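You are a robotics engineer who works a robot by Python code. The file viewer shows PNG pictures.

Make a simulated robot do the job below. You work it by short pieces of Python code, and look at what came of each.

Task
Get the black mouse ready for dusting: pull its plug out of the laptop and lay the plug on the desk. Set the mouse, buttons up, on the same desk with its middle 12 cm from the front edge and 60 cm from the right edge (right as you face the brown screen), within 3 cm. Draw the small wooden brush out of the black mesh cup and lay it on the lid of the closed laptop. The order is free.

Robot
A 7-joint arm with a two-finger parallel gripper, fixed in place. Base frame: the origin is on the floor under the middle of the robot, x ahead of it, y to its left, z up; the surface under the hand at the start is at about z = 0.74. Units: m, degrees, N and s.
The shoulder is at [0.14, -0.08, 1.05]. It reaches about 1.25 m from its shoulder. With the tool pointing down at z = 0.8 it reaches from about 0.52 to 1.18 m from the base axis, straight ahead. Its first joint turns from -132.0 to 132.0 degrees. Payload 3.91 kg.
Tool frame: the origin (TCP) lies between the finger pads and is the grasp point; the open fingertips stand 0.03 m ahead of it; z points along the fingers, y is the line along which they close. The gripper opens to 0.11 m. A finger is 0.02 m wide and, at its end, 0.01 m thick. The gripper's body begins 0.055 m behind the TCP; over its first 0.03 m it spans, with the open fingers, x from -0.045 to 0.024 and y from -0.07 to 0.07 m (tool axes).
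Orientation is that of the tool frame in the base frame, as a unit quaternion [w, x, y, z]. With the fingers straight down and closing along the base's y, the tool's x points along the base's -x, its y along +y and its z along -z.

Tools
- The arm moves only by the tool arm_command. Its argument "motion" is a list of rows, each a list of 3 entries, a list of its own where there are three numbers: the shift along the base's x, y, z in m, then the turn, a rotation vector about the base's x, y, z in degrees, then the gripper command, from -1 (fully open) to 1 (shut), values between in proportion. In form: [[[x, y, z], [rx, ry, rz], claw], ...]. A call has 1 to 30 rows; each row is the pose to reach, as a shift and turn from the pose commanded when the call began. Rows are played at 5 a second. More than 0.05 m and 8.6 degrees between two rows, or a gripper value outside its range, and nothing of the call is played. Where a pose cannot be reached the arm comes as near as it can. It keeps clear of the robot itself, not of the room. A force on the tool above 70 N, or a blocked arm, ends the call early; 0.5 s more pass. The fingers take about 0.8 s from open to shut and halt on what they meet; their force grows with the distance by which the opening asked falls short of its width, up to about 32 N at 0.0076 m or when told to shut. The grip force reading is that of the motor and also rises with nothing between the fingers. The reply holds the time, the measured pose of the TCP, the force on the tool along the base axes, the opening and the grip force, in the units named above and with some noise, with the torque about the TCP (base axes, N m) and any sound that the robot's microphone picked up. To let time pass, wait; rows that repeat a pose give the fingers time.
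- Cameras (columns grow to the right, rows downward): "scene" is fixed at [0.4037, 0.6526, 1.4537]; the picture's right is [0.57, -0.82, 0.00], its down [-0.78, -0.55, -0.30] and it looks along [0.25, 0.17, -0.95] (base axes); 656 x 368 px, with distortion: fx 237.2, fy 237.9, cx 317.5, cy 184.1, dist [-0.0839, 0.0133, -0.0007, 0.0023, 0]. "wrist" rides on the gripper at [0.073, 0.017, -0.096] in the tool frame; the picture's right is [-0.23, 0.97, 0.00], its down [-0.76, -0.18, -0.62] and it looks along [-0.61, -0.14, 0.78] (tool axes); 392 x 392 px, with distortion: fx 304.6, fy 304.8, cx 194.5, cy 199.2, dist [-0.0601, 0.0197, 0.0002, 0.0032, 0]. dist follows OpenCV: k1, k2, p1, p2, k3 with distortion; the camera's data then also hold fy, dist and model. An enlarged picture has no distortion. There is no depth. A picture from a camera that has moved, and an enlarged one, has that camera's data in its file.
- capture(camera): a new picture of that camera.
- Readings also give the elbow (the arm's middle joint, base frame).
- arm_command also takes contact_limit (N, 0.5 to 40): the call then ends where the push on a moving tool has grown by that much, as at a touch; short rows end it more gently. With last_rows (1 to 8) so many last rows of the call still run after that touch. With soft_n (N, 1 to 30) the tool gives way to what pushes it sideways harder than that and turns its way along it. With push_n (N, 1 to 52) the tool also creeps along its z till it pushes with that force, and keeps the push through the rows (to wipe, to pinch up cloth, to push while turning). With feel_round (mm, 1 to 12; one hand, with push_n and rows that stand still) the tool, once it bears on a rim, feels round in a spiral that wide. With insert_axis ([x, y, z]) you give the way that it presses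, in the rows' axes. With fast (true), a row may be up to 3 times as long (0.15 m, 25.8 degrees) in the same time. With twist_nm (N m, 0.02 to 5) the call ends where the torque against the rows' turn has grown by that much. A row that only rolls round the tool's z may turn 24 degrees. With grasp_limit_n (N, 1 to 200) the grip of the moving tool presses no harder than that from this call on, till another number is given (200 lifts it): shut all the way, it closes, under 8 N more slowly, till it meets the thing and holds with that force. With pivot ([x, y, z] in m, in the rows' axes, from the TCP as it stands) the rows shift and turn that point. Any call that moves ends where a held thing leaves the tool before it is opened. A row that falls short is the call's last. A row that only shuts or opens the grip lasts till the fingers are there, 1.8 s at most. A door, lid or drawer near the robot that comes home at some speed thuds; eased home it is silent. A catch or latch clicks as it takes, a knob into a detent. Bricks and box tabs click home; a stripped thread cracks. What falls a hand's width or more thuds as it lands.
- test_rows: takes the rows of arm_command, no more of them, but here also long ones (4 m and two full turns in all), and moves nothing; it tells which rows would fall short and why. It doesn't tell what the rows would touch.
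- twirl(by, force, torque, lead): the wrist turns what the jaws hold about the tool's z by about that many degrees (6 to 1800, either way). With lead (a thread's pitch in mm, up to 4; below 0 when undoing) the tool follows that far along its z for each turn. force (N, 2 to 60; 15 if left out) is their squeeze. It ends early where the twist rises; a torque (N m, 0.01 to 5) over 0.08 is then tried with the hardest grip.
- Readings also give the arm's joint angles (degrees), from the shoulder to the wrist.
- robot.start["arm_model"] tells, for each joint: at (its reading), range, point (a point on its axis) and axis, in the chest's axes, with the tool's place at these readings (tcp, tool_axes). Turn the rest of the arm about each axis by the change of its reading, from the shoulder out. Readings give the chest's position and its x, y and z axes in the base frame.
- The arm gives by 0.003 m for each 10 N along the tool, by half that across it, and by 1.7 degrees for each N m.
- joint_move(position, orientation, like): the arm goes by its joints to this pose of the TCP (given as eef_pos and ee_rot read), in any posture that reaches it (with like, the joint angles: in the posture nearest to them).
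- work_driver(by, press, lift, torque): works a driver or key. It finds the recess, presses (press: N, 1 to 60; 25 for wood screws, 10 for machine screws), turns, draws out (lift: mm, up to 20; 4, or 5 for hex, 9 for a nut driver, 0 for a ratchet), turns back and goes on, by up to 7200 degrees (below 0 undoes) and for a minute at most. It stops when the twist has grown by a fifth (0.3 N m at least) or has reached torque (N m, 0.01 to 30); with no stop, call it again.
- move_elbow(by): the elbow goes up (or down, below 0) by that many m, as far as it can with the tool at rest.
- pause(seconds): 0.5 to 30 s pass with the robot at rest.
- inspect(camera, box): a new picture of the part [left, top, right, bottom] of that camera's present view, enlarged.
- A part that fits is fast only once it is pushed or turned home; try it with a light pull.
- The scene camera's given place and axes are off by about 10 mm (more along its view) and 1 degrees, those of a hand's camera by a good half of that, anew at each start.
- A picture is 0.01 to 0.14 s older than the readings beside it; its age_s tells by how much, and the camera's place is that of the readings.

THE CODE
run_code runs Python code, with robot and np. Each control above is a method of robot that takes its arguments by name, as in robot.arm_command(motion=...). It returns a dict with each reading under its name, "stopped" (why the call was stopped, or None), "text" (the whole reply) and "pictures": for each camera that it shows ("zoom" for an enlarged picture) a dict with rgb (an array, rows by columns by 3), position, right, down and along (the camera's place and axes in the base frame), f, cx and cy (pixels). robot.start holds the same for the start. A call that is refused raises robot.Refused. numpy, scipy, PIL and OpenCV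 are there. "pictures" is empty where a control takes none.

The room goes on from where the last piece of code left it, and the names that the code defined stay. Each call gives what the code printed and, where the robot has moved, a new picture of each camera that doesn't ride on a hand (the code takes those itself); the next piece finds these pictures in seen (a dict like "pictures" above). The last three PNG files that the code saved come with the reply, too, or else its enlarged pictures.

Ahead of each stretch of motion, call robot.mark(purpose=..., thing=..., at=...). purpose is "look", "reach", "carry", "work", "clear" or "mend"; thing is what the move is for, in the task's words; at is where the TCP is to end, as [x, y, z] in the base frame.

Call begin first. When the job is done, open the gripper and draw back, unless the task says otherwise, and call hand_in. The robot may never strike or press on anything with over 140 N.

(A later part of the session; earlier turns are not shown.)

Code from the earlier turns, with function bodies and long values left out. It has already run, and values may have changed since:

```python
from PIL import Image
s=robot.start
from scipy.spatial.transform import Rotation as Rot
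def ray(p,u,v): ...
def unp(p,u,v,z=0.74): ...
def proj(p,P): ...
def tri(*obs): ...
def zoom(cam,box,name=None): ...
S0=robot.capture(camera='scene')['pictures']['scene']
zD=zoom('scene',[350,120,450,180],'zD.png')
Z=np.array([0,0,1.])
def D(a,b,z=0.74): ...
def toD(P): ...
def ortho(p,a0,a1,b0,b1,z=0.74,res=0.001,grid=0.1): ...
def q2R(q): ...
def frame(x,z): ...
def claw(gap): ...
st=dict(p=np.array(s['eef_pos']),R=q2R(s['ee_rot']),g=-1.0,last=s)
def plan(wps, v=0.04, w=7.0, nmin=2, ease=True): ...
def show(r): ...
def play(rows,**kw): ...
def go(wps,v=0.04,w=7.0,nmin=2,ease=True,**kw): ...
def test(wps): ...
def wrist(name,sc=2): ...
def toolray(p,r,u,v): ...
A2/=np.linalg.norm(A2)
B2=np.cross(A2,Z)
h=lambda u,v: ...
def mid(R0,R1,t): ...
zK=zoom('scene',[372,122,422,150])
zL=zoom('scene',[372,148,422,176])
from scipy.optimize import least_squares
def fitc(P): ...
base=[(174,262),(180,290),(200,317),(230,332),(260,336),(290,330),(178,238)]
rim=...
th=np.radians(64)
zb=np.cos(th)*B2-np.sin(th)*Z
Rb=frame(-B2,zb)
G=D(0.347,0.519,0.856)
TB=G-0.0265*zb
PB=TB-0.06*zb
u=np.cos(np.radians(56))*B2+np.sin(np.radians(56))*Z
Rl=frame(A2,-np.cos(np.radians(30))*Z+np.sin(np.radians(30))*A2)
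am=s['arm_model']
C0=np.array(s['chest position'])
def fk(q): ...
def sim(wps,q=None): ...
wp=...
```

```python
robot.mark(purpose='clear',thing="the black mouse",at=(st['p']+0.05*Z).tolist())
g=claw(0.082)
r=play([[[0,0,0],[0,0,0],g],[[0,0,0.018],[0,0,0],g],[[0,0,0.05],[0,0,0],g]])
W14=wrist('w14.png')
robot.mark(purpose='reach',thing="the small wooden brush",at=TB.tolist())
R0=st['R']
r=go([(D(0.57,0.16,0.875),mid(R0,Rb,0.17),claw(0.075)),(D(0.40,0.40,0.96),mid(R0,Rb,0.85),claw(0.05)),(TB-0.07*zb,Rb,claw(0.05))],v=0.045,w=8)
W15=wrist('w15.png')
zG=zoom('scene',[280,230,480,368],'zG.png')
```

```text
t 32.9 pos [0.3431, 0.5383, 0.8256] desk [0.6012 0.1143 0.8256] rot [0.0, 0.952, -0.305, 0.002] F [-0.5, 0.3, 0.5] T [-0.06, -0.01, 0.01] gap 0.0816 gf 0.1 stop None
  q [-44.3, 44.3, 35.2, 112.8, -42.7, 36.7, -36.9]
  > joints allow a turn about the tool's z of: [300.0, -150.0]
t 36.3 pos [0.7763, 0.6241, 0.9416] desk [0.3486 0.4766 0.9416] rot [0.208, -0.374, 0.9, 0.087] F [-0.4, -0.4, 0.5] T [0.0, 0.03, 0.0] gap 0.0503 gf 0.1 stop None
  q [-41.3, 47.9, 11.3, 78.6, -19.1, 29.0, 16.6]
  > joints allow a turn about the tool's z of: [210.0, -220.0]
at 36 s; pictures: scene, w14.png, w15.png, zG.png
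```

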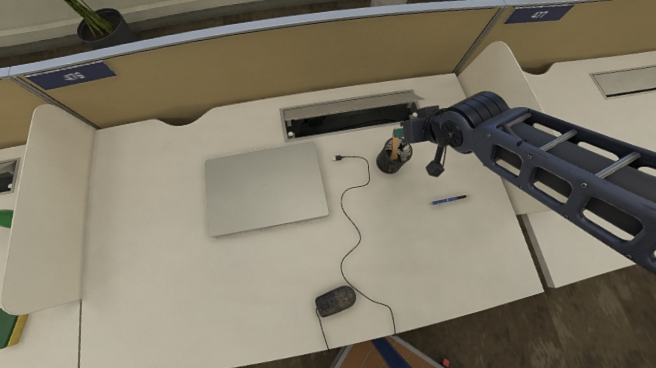

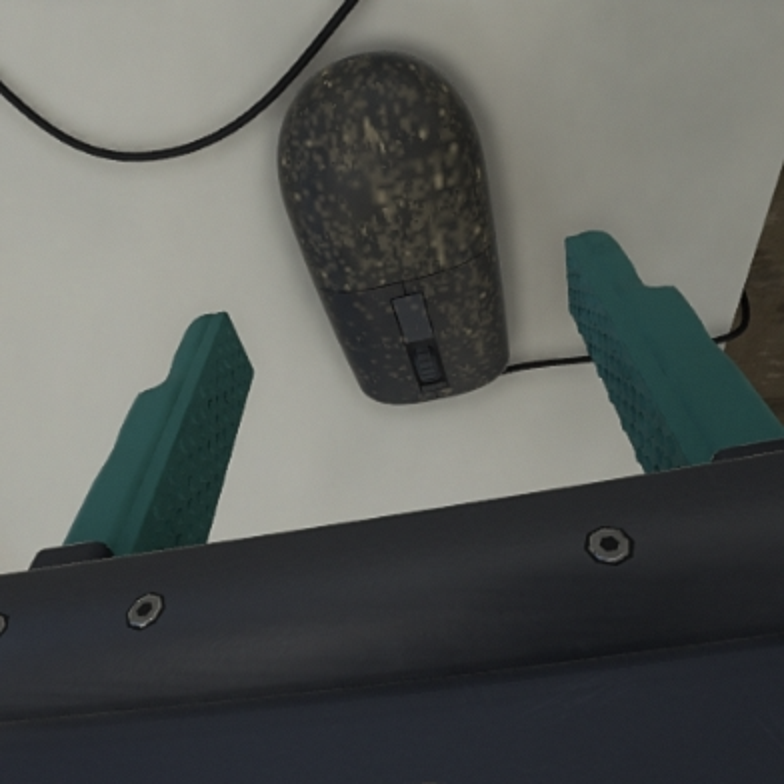

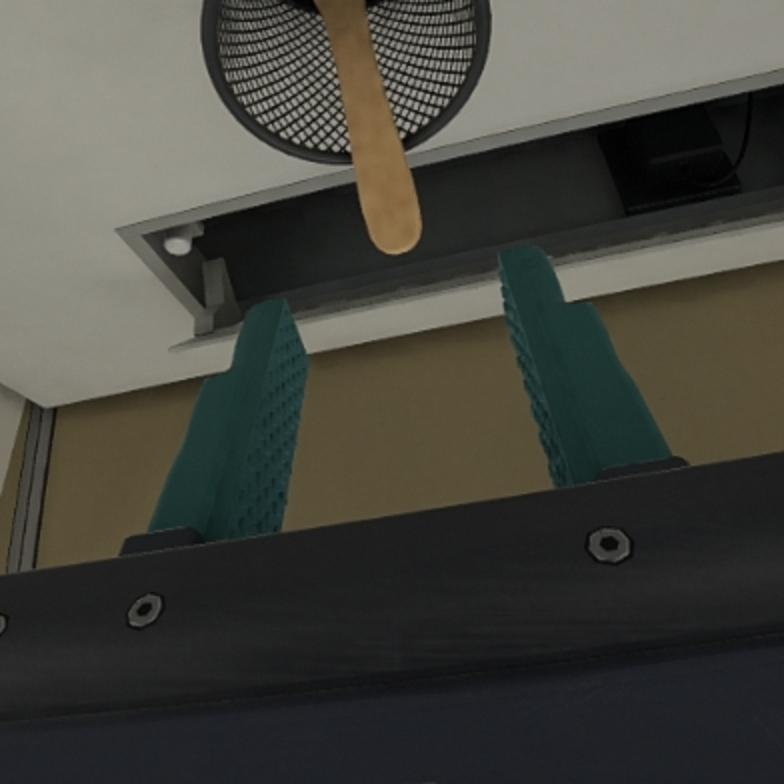

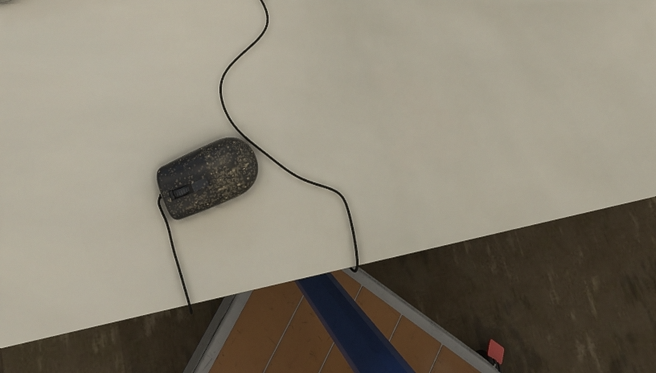

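```python
zM=zG
for uv in [(163,195),(256,158)]: print('mouse',toD(unp(zM,*uv,0.755)))
for uv in [(0,348),(300,279),(655,196)]: print('edge',toD(unp(zM,*uv,0.74)))
W15z=zoom('wrist',[95,0,255,160]);Image.fromarray(W15z['rgb']).resize((784,784),Image.BICUBIC).save('w15z.png')
rimw=[(203,5),(201,35),(210,80),(240,127),(285,155),(330,165),(425,143),(465,105),(487,58),(492,20)]
for z in [0.83,0.835,0.84,0.845]: print(z,fitc([toD(unp(W15,*h(*uv),z)) for uv in rimw]))
for z in [0.86,0.865,0.87,0.875]: print('top',toD(unp(W15,*h(398,254),z)),toD(unp(zD,299,55,z)))
print('hatch',toD(unp(W15,*h(115,229),0.742)),toD(unp(zD,479,6,0.742)))
print('corner',toD(unp(W15,*h(43,407),0.74)),toD(unp(S0,455,74,0.74)))
```

```text
mouse [0.6622 0.1092 0.755 ]
mouse [0.5536 0.1255 0.755 ]
edge [ 0.8568 -0.0012  0.74  ]
edge [ 0.534  -0.0014  0.74  ]
edge [ 0.1245 -0.0004  0.74  ]
0.83 (array([0.3469, 0.4793, 0.0412]), np.float64(0.00048020736329881103))
0.835 (array([0.3476, 0.4759, 0.04  ]), np.float64(0.00046563796545751046))
0.84 (array([0.3482, 0.4726, 0.0387]), np.float64(0.00045106856760683545))
0.845 (array([0.3488, 0.4693, 0.0375]), np.float64(0.0004364991697639528))
top [0.3467 0.5343 0.86  ] [0.347  0.5431 0.86  ]
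top [0.3474 0.5282 0.865 ] [0.3495 0.5405 0.865 ]
top [0.3482 0.5221 0.87  ] [0.3519 0.538  0.87  ]
top [0.349  0.5159 0.875 ] [0.3543 0.5354 0.875 ]
hatch [0.1783 0.5991 0.742 ] [0.1798 0.6142 0.742 ]
corner [-0.0155  0.7725  0.74  ] [-0.0143  0.7931  0.74  ]
at 36 s; pictures: w15z.png
```

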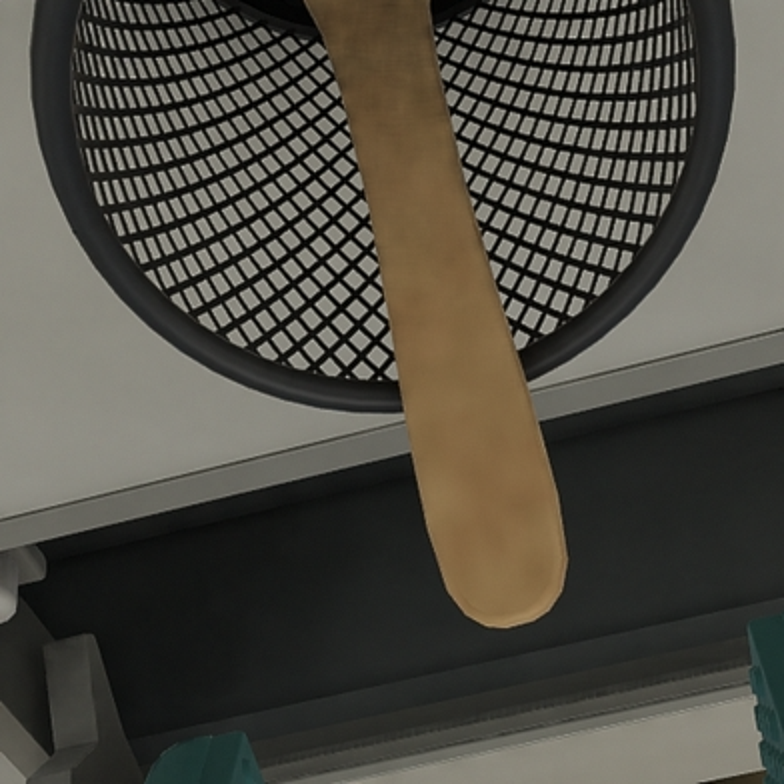

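```python
G=D(0.3462,0.520,0.8535);TB=G-0.0255*zb
robot.mark(purpose='reach',thing="the small wooden brush",at=TB.tolist())
r=go([(TB-0.014*zb,Rb,claw(0.04))],v=0.025)
W16=wrist('w16.png')
W16z=zoom('wrist',[95,10,285,200]);Image.fromarray(W16z['rgb']).resize((784,784),Image.BICUBIC).save('w16z.png')
zN=zoom('scene',[365,115,455,175],'zG.png')
```

```text
t 37.7 pos [0.7942, 0.6407, 0.8865] desk [0.3472 0.5009 0.8865] rot [0.208, -0.374, 0.9, 0.087] F [0.5, -0.9, -0.4] T [-0.02, 0.0, 0.01] gap 0.0415 gf 0.0 stop None
  q [-42.0, 53.5, 10.5, 74.2, -19.5, 27.7, 16.5]
  > joints allow a turn about the tool's z of: [200.0, -210.0]
at 38 s; pictures: scene, w16.png, w16z.png, zG.png
```

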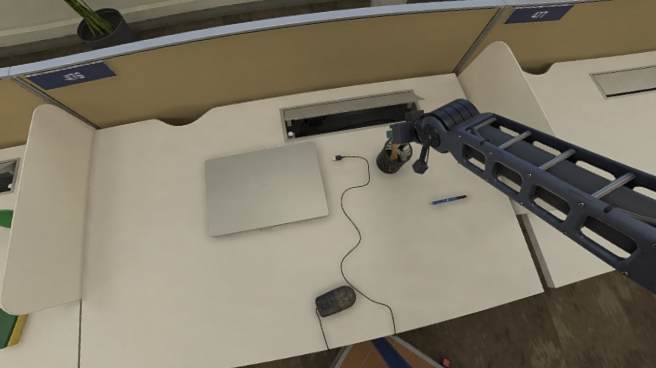

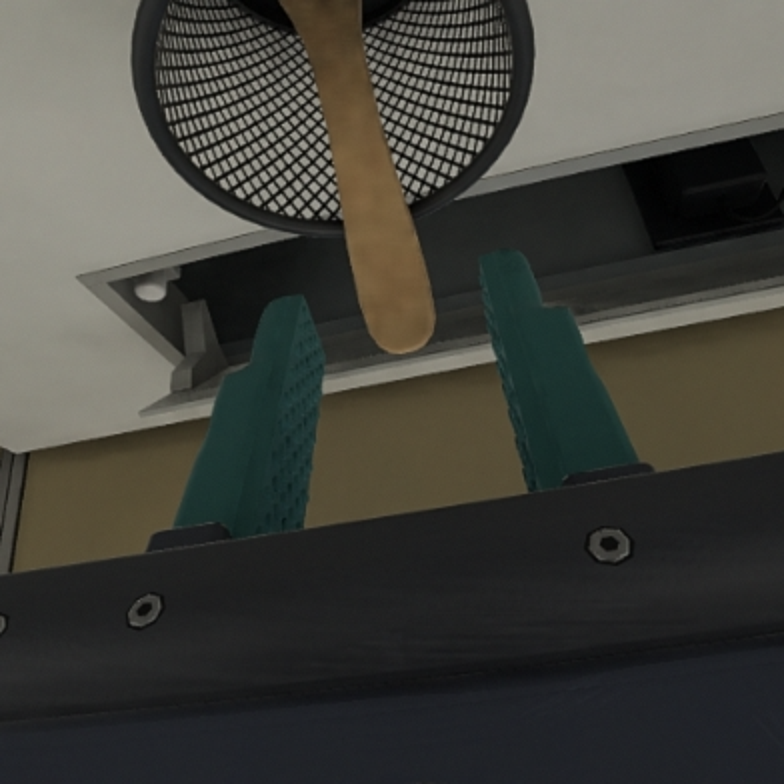

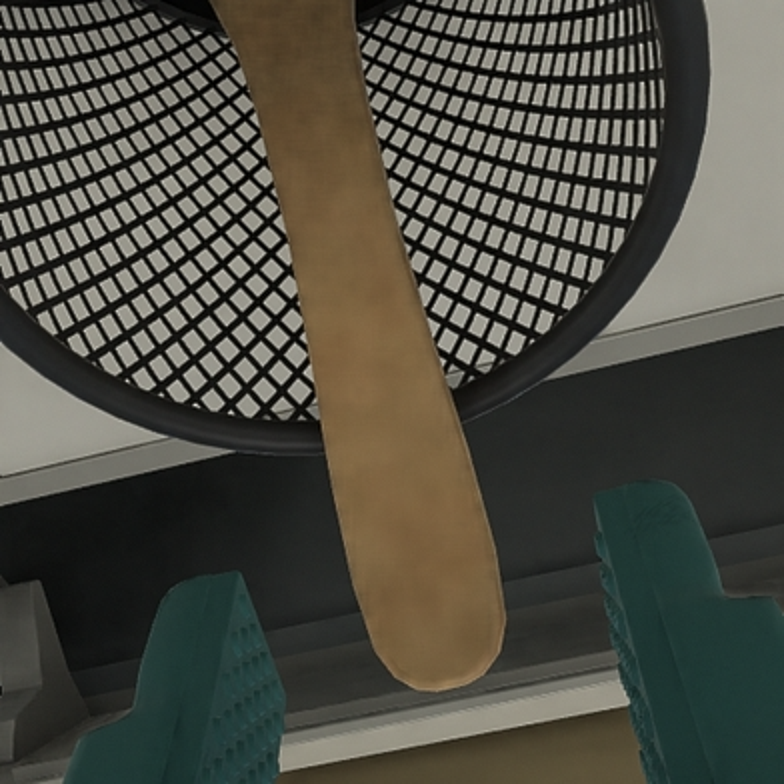

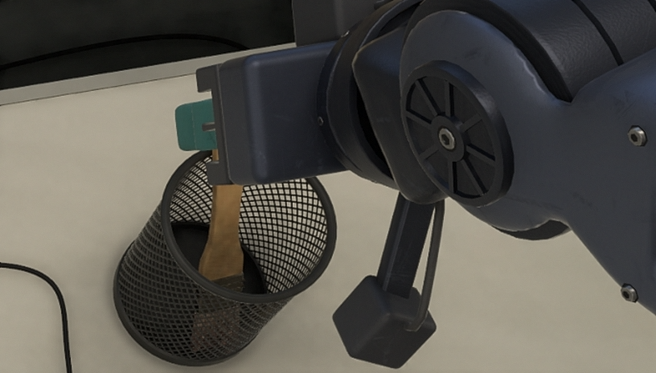

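```python
P,e=tri((W15z,*h(510,627)),(W16z,*h(446,691)));print(toD(P),e)
P,e=tri((W15,*h(115,229)),(W16,*h(76,277)));print('hatch',toD(P),e)
rim2=[(137,5),(131,60),(145,125),(190,190),(250,226),(320,238),(440,207),(495,162),(527,105),(535,50),(528,5)]
for z in [0.83,0.835,0.84]: print(z,fitc([toD(unp(W16,*h(*uv),z)) for uv in rim2]))
for z in [0.86,0.865,0.87]: print('top',toD(unp(W16z,*h(446,691),z)),toD(unp(W15z,*h(510,627),z)))
```

```text
[0.3471 0.5321 0.8619] [np.float64(0.00022114767857557725), np.float64(0.00022114767857590571)]
hatch [0.1773 0.6002 0.7407] [np.float64(2.9780929563430627e-05), np.float64(2.9780929563697957e-05)]
0.83 (array([0.3468, 0.4788, 0.0415]), np.float64(0.0007990678040113511))
0.835 (array([0.3477, 0.475 , 0.0396]), np.float64(0.0007633313198651542))
0.84 (array([0.3485, 0.4712, 0.0378]), np.float64(0.0007275948359524234))
top [0.3469 0.5354 0.86  ] [0.3466 0.5343 0.86  ]
top [0.348  0.5267 0.865 ] [0.3474 0.5282 0.865 ]
top [0.3492 0.518  0.87  ] [0.3481 0.5221 0.87  ]
at 38 s; pictures: none, as the robot has not moved
```

```python
G=D(0.3455,0.5222,0.851);TB=G-0.0255*zb
robot.mark(purpose='reach',thing="the small wooden brush",at=TB.tolist())
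d=TB-st['p']
r=play([[(d*0.6).tolist(),[0,0,0],claw(0.036)],[d.tolist(),[0,0,0],claw(0.03)],[d.tolist(),[0,0,0],1.0]],grasp_limit_n=24)
W17=wrist('w17.png')
zN=zoom('scene',[365,115,455,175],'zG.png')
```

```text
t 39.3 pos [0.8009, 0.6476, 0.8741] desk [0.3472 0.5106 0.8741] rot [0.208, -0.375, 0.899, 0.088] F [0.3, -0.5, 0.9] T [0.0, -0.01, -0.02] gap 0.0178 gf 22.2 stop None
  q [-42.1, 55.4, 10.5, 72.2, -19.5, 27.9, 16.2]
  > joints allow a turn about the tool's z of: [200.0, -210.0]
at 39 s; pictures: scene, w17.png, zG.png
```

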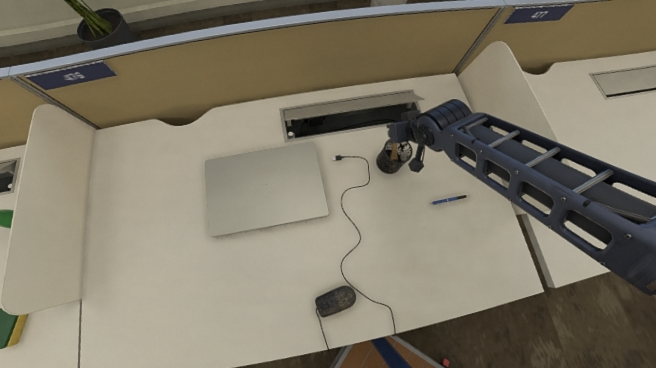

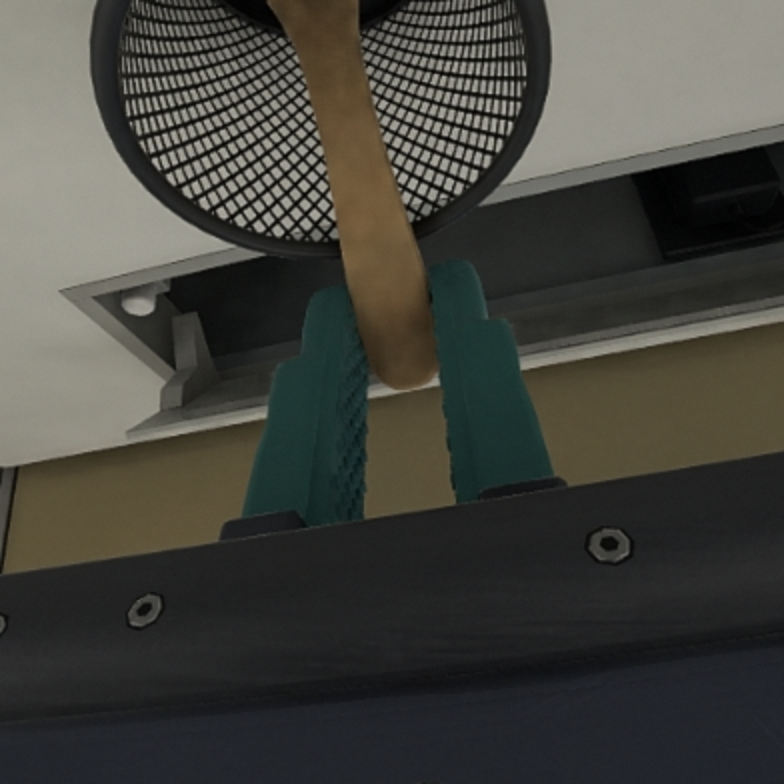

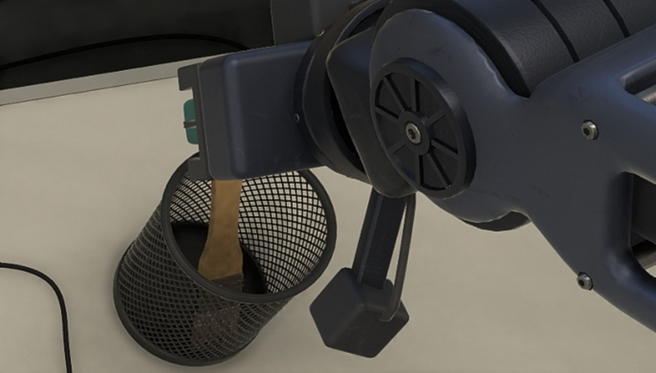

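```python
p0=st['p'].copy();T=p0+0.028*B2+0.125*Z
robot.mark(purpose='carry',thing="the small wooden brush",at=D(0.675,0.46,0.788).tolist())
r=go([(p0+0.018*B2+0.05*Z,Rb,1),(T,Rb,1)],v=0.024)
W18=wrist('w18.png')
zO=zoom('scene',[370,95,480,175],'zG.png')
test([(D(0.50,0.50,0.97),mid(Rb,Rl,0.55),1),(D(0.675,0.46,0.83),Rl,1),(D(0.675,0.46,0.785),Rl,1)])
```

```text
t 41.3 pos [0.8216, 0.6666, 0.9967] desk [0.3455 0.5386 0.9967] rot [0.208, -0.375, 0.899, 0.088] F [0.4, -0.7, -0.8] T [-0.01, -0.03, 0.0] gap 0.0178 gf 21.9 stop None
  q [-40.4, 52.0, 14.5, 64.0, -19.0, 39.9, 13.7]
  > joints allow a turn about the tool's z of: [190.0, -210.0]
every row is in reach
at 41 s; pictures: scene, w18.png, zG.png
```

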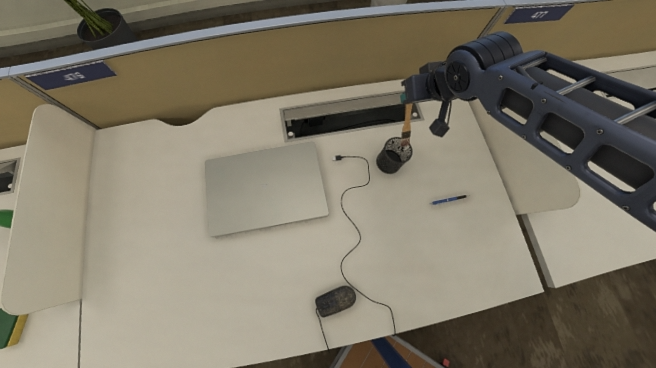

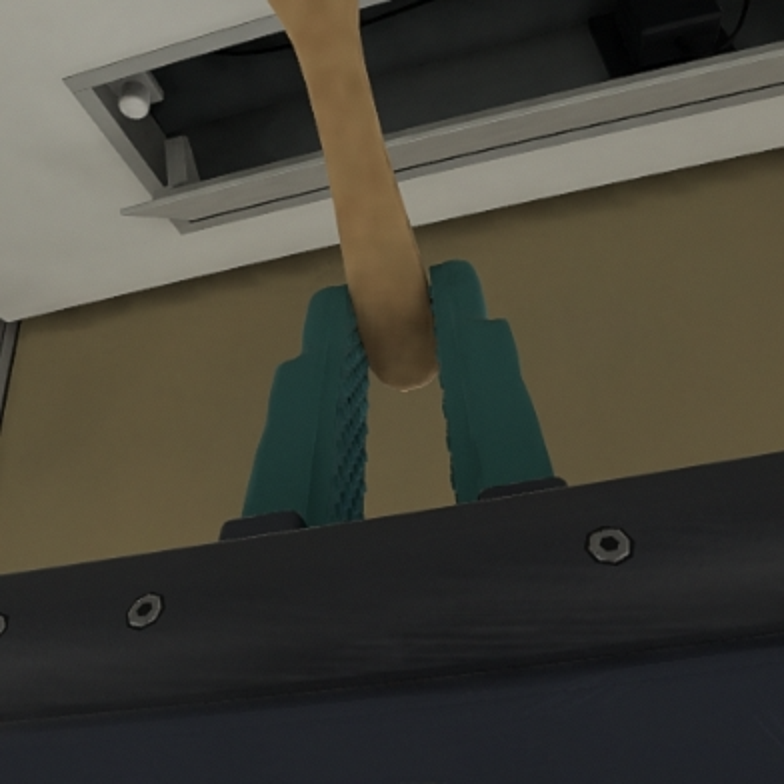

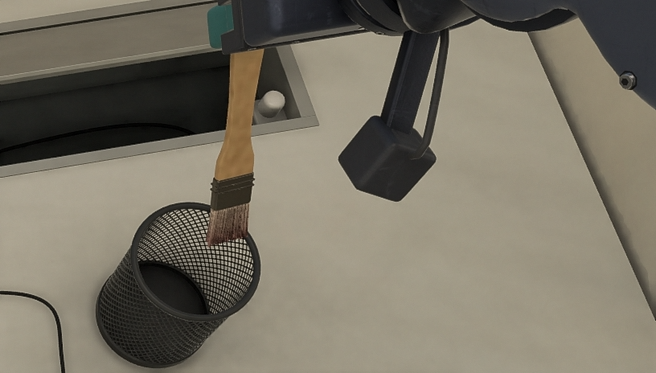

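```python
al=np.radians(28);zl=-np.cos(al)*Z+np.sin(al)*A2;Rl=frame(A2,zl)
r=go([(D(0.45,0.52,0.985),mid(Rb,Rl,0.35),1),(D(0.645,0.47,0.875),mid(Rb,Rl,0.93),1),(D(0.675,0.463,0.808),Rl,1)],v=0.035,w=7)
W19=wrist('w19.png')
zQ=zoom('scene',[195,125,375,245],'zG.png')
```

```text
t 45.2 pos [0.5297, 0.8411, 0.8076] desk [0.6768 0.4619 0.8076] rot [-0.22, 0.369, 0.898, 0.091] F [-0.1, -1.2, 0.6] T [0.0, -0.01, -0.01] gap 0.0178 gf 22.0 stop None
  q [-56.1, 68.9, 13.3, 52.7, 18.0, 52.9, 94.6]
  > joints allow a turn about the tool's z of: [90.0, -300.0]
at 45 s; pictures: scene, w19.png, zG.png
```

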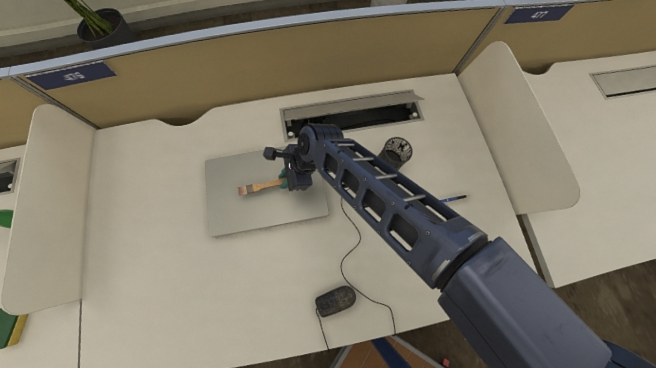

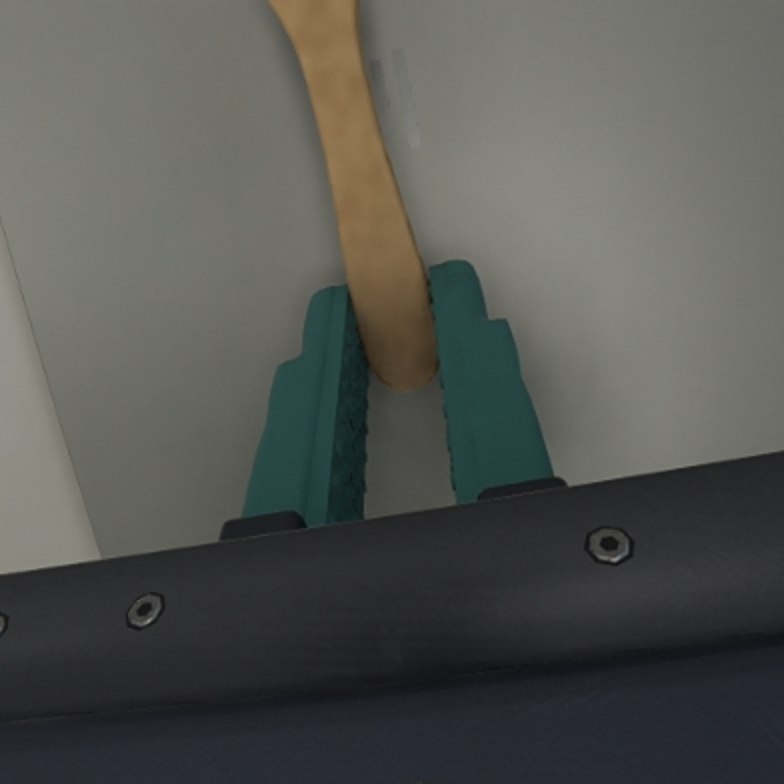

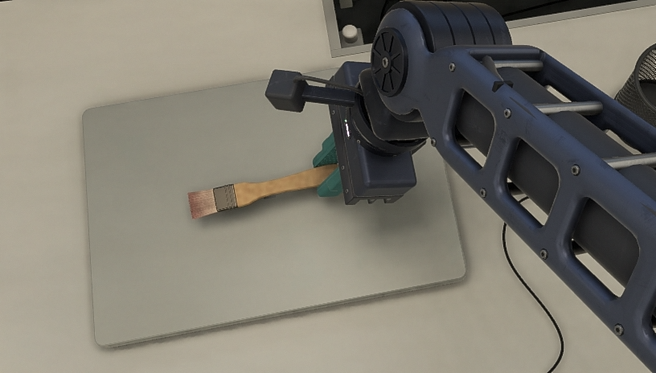

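```python
rows=[[[0,0,-dz],[0,0,0],1.0] for dz in [0.005,0.010,0.014,0.017,0.019,0.0205,0.022,0.0235,0.025]]
r=play(rows,contact_limit=2.5)
W20=wrist('w20.png')
zQ=zoom('scene',[225,155,325,215],'zG.png')
```

```text
** using measured pose; commanded was [0.5318 0.8407 0.783 ]
t 47.1 pos [0.5305, 0.8403, 0.7919] desk [0.6757 0.4619 0.7919] rot [-0.22, 0.369, 0.898, 0.091] F [-0.3, 0.3, 1.2] T [-0.01, -0.01, 0.01] gap 0.0178 gf 21.8 stop stopped in row 7: the force on the tool changed by as much as was asked; the commanded pose now lies on the row's line, as far along as the tool got
  q [-56.1, 70.1, 13.3, 52.4, 18.1, 52.1, 94.1]
  > joints allow a turn about the tool's z of: [90.0, -300.0]
  > stopped in row 7: the force on the tool changed by as much as was asked; the commanded pose now lies on the row's line, as far along as the tool got
at 47 s; pictures: scene, w20.png, zG.png
```

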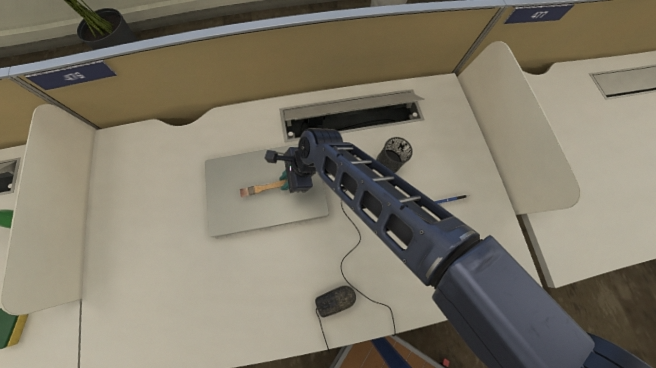

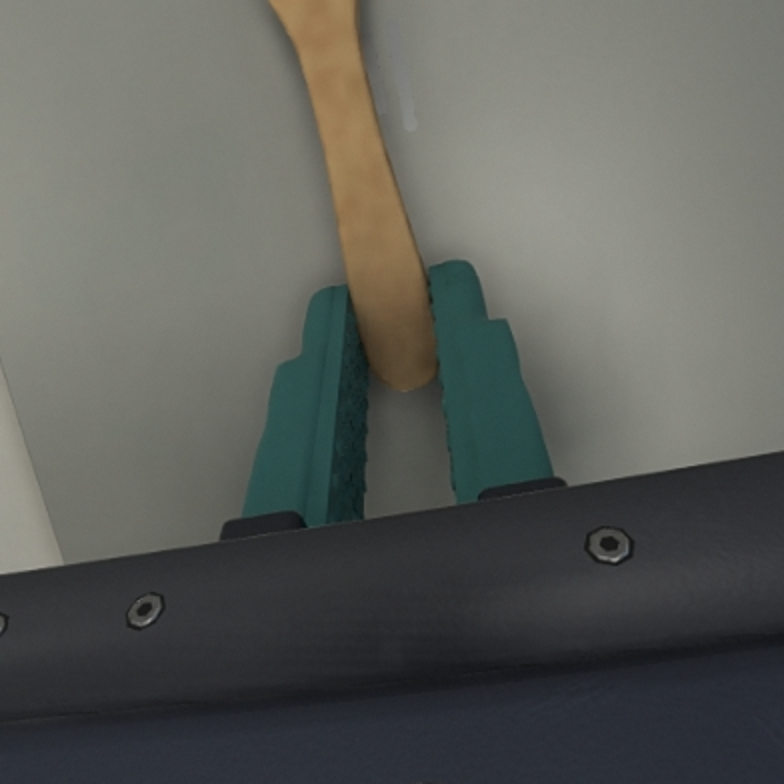

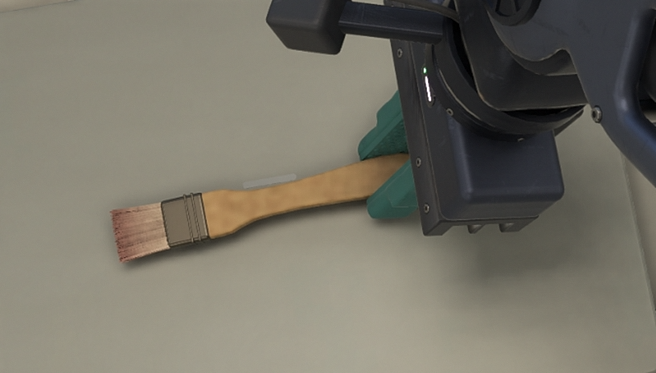

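```python
E=D(0.52,0.32,0.95)
robot.mark(purpose='clear',thing="the small wooden brush",at=E.tolist())
p0=st['p'].copy();R0=st['R'];g=claw(0.045)
st['g']=g
rows=[[[0,0,0.0005],[0,0,0],g],[[0,0,0.001],[0,0,0],g]]
rows=[[[0,0,0],[0,0,0],g]]+plan([(p0+0.05*Z-0.015*A2,R0,claw(0.06)),(E,R0,-1.0)],v=0.04)
r=play(rows)
S1=robot.capture(camera='scene')['pictures']['scene']
Image.fromarray(ortho(S1,-0.1,1.1,-0.1,0.85)).save('o1.png')
zQ=zoom('scene',[220,125,430,225],'zG.png')
zM=zoom('scene',[290,265,420,360],'zM.png')
```

```text
t 50.0 pos [0.5464, 0.6294, 0.9454] desk [0.5179 0.3209 0.9454] rot [-0.222, 0.367, 0.898, 0.093] F [-0.3, 0.2, -0.4] T [0.03, -0.02, 0.0] gap 0.1098 gf 0.1 stop None
  q [-42.0, 42.9, 17.0, 89.6, 22.5, 46.3, 83.4]
  > joints allow a turn about the tool's z of: [110.0, -310.0]
at 50 s; pictures: scene, o1.png, zG.png, zM.png
```

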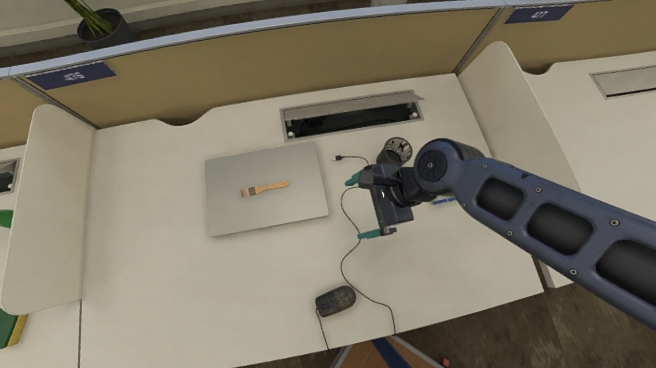

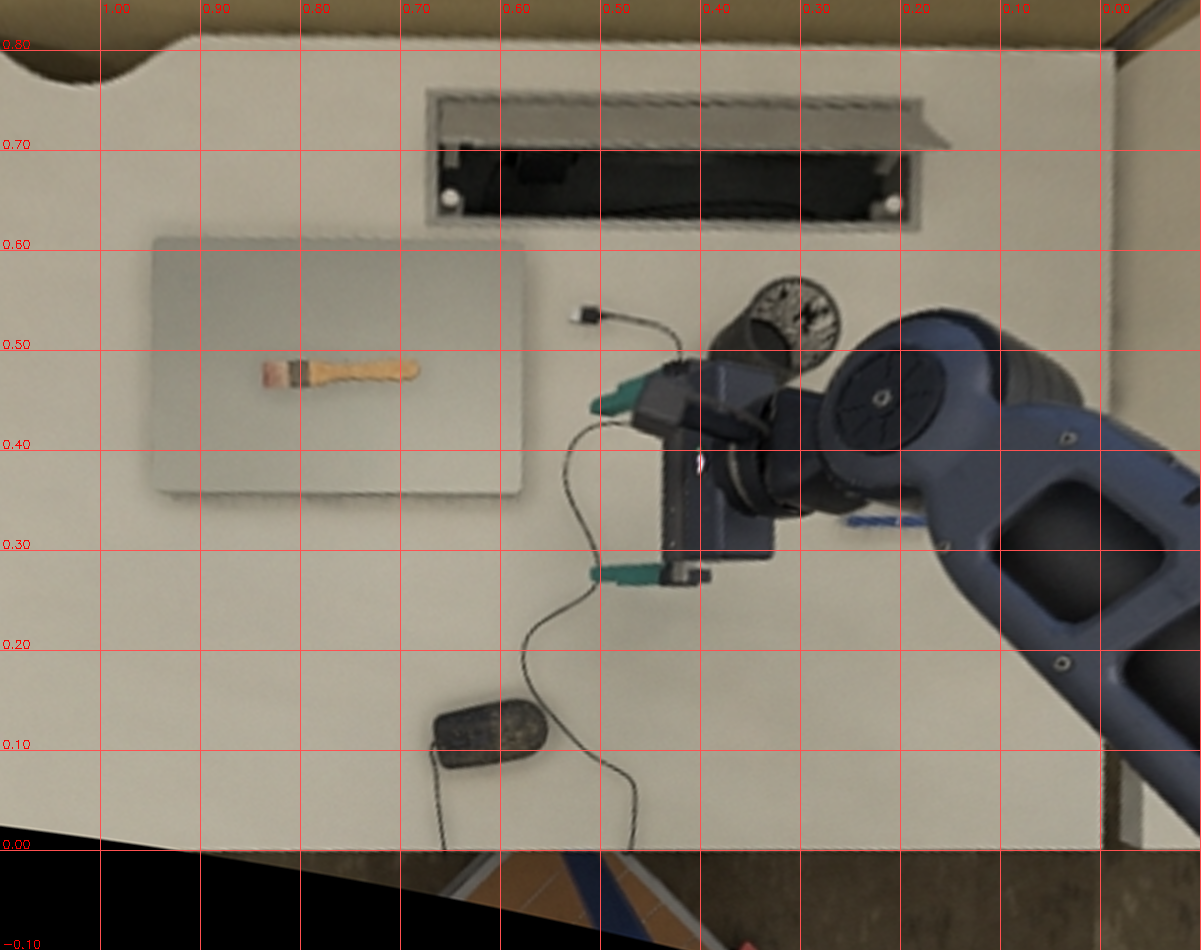

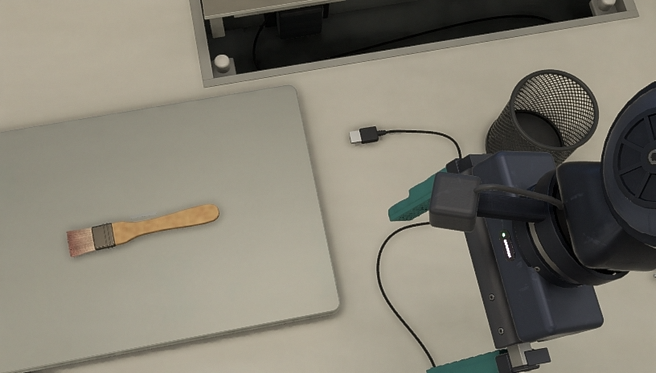

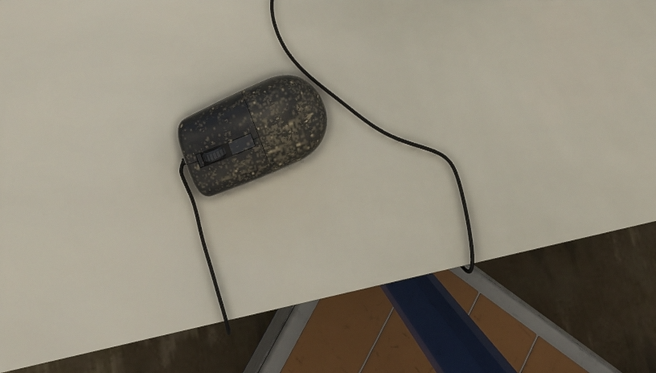

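Request:
hand_in()

```text
Handed in.
```

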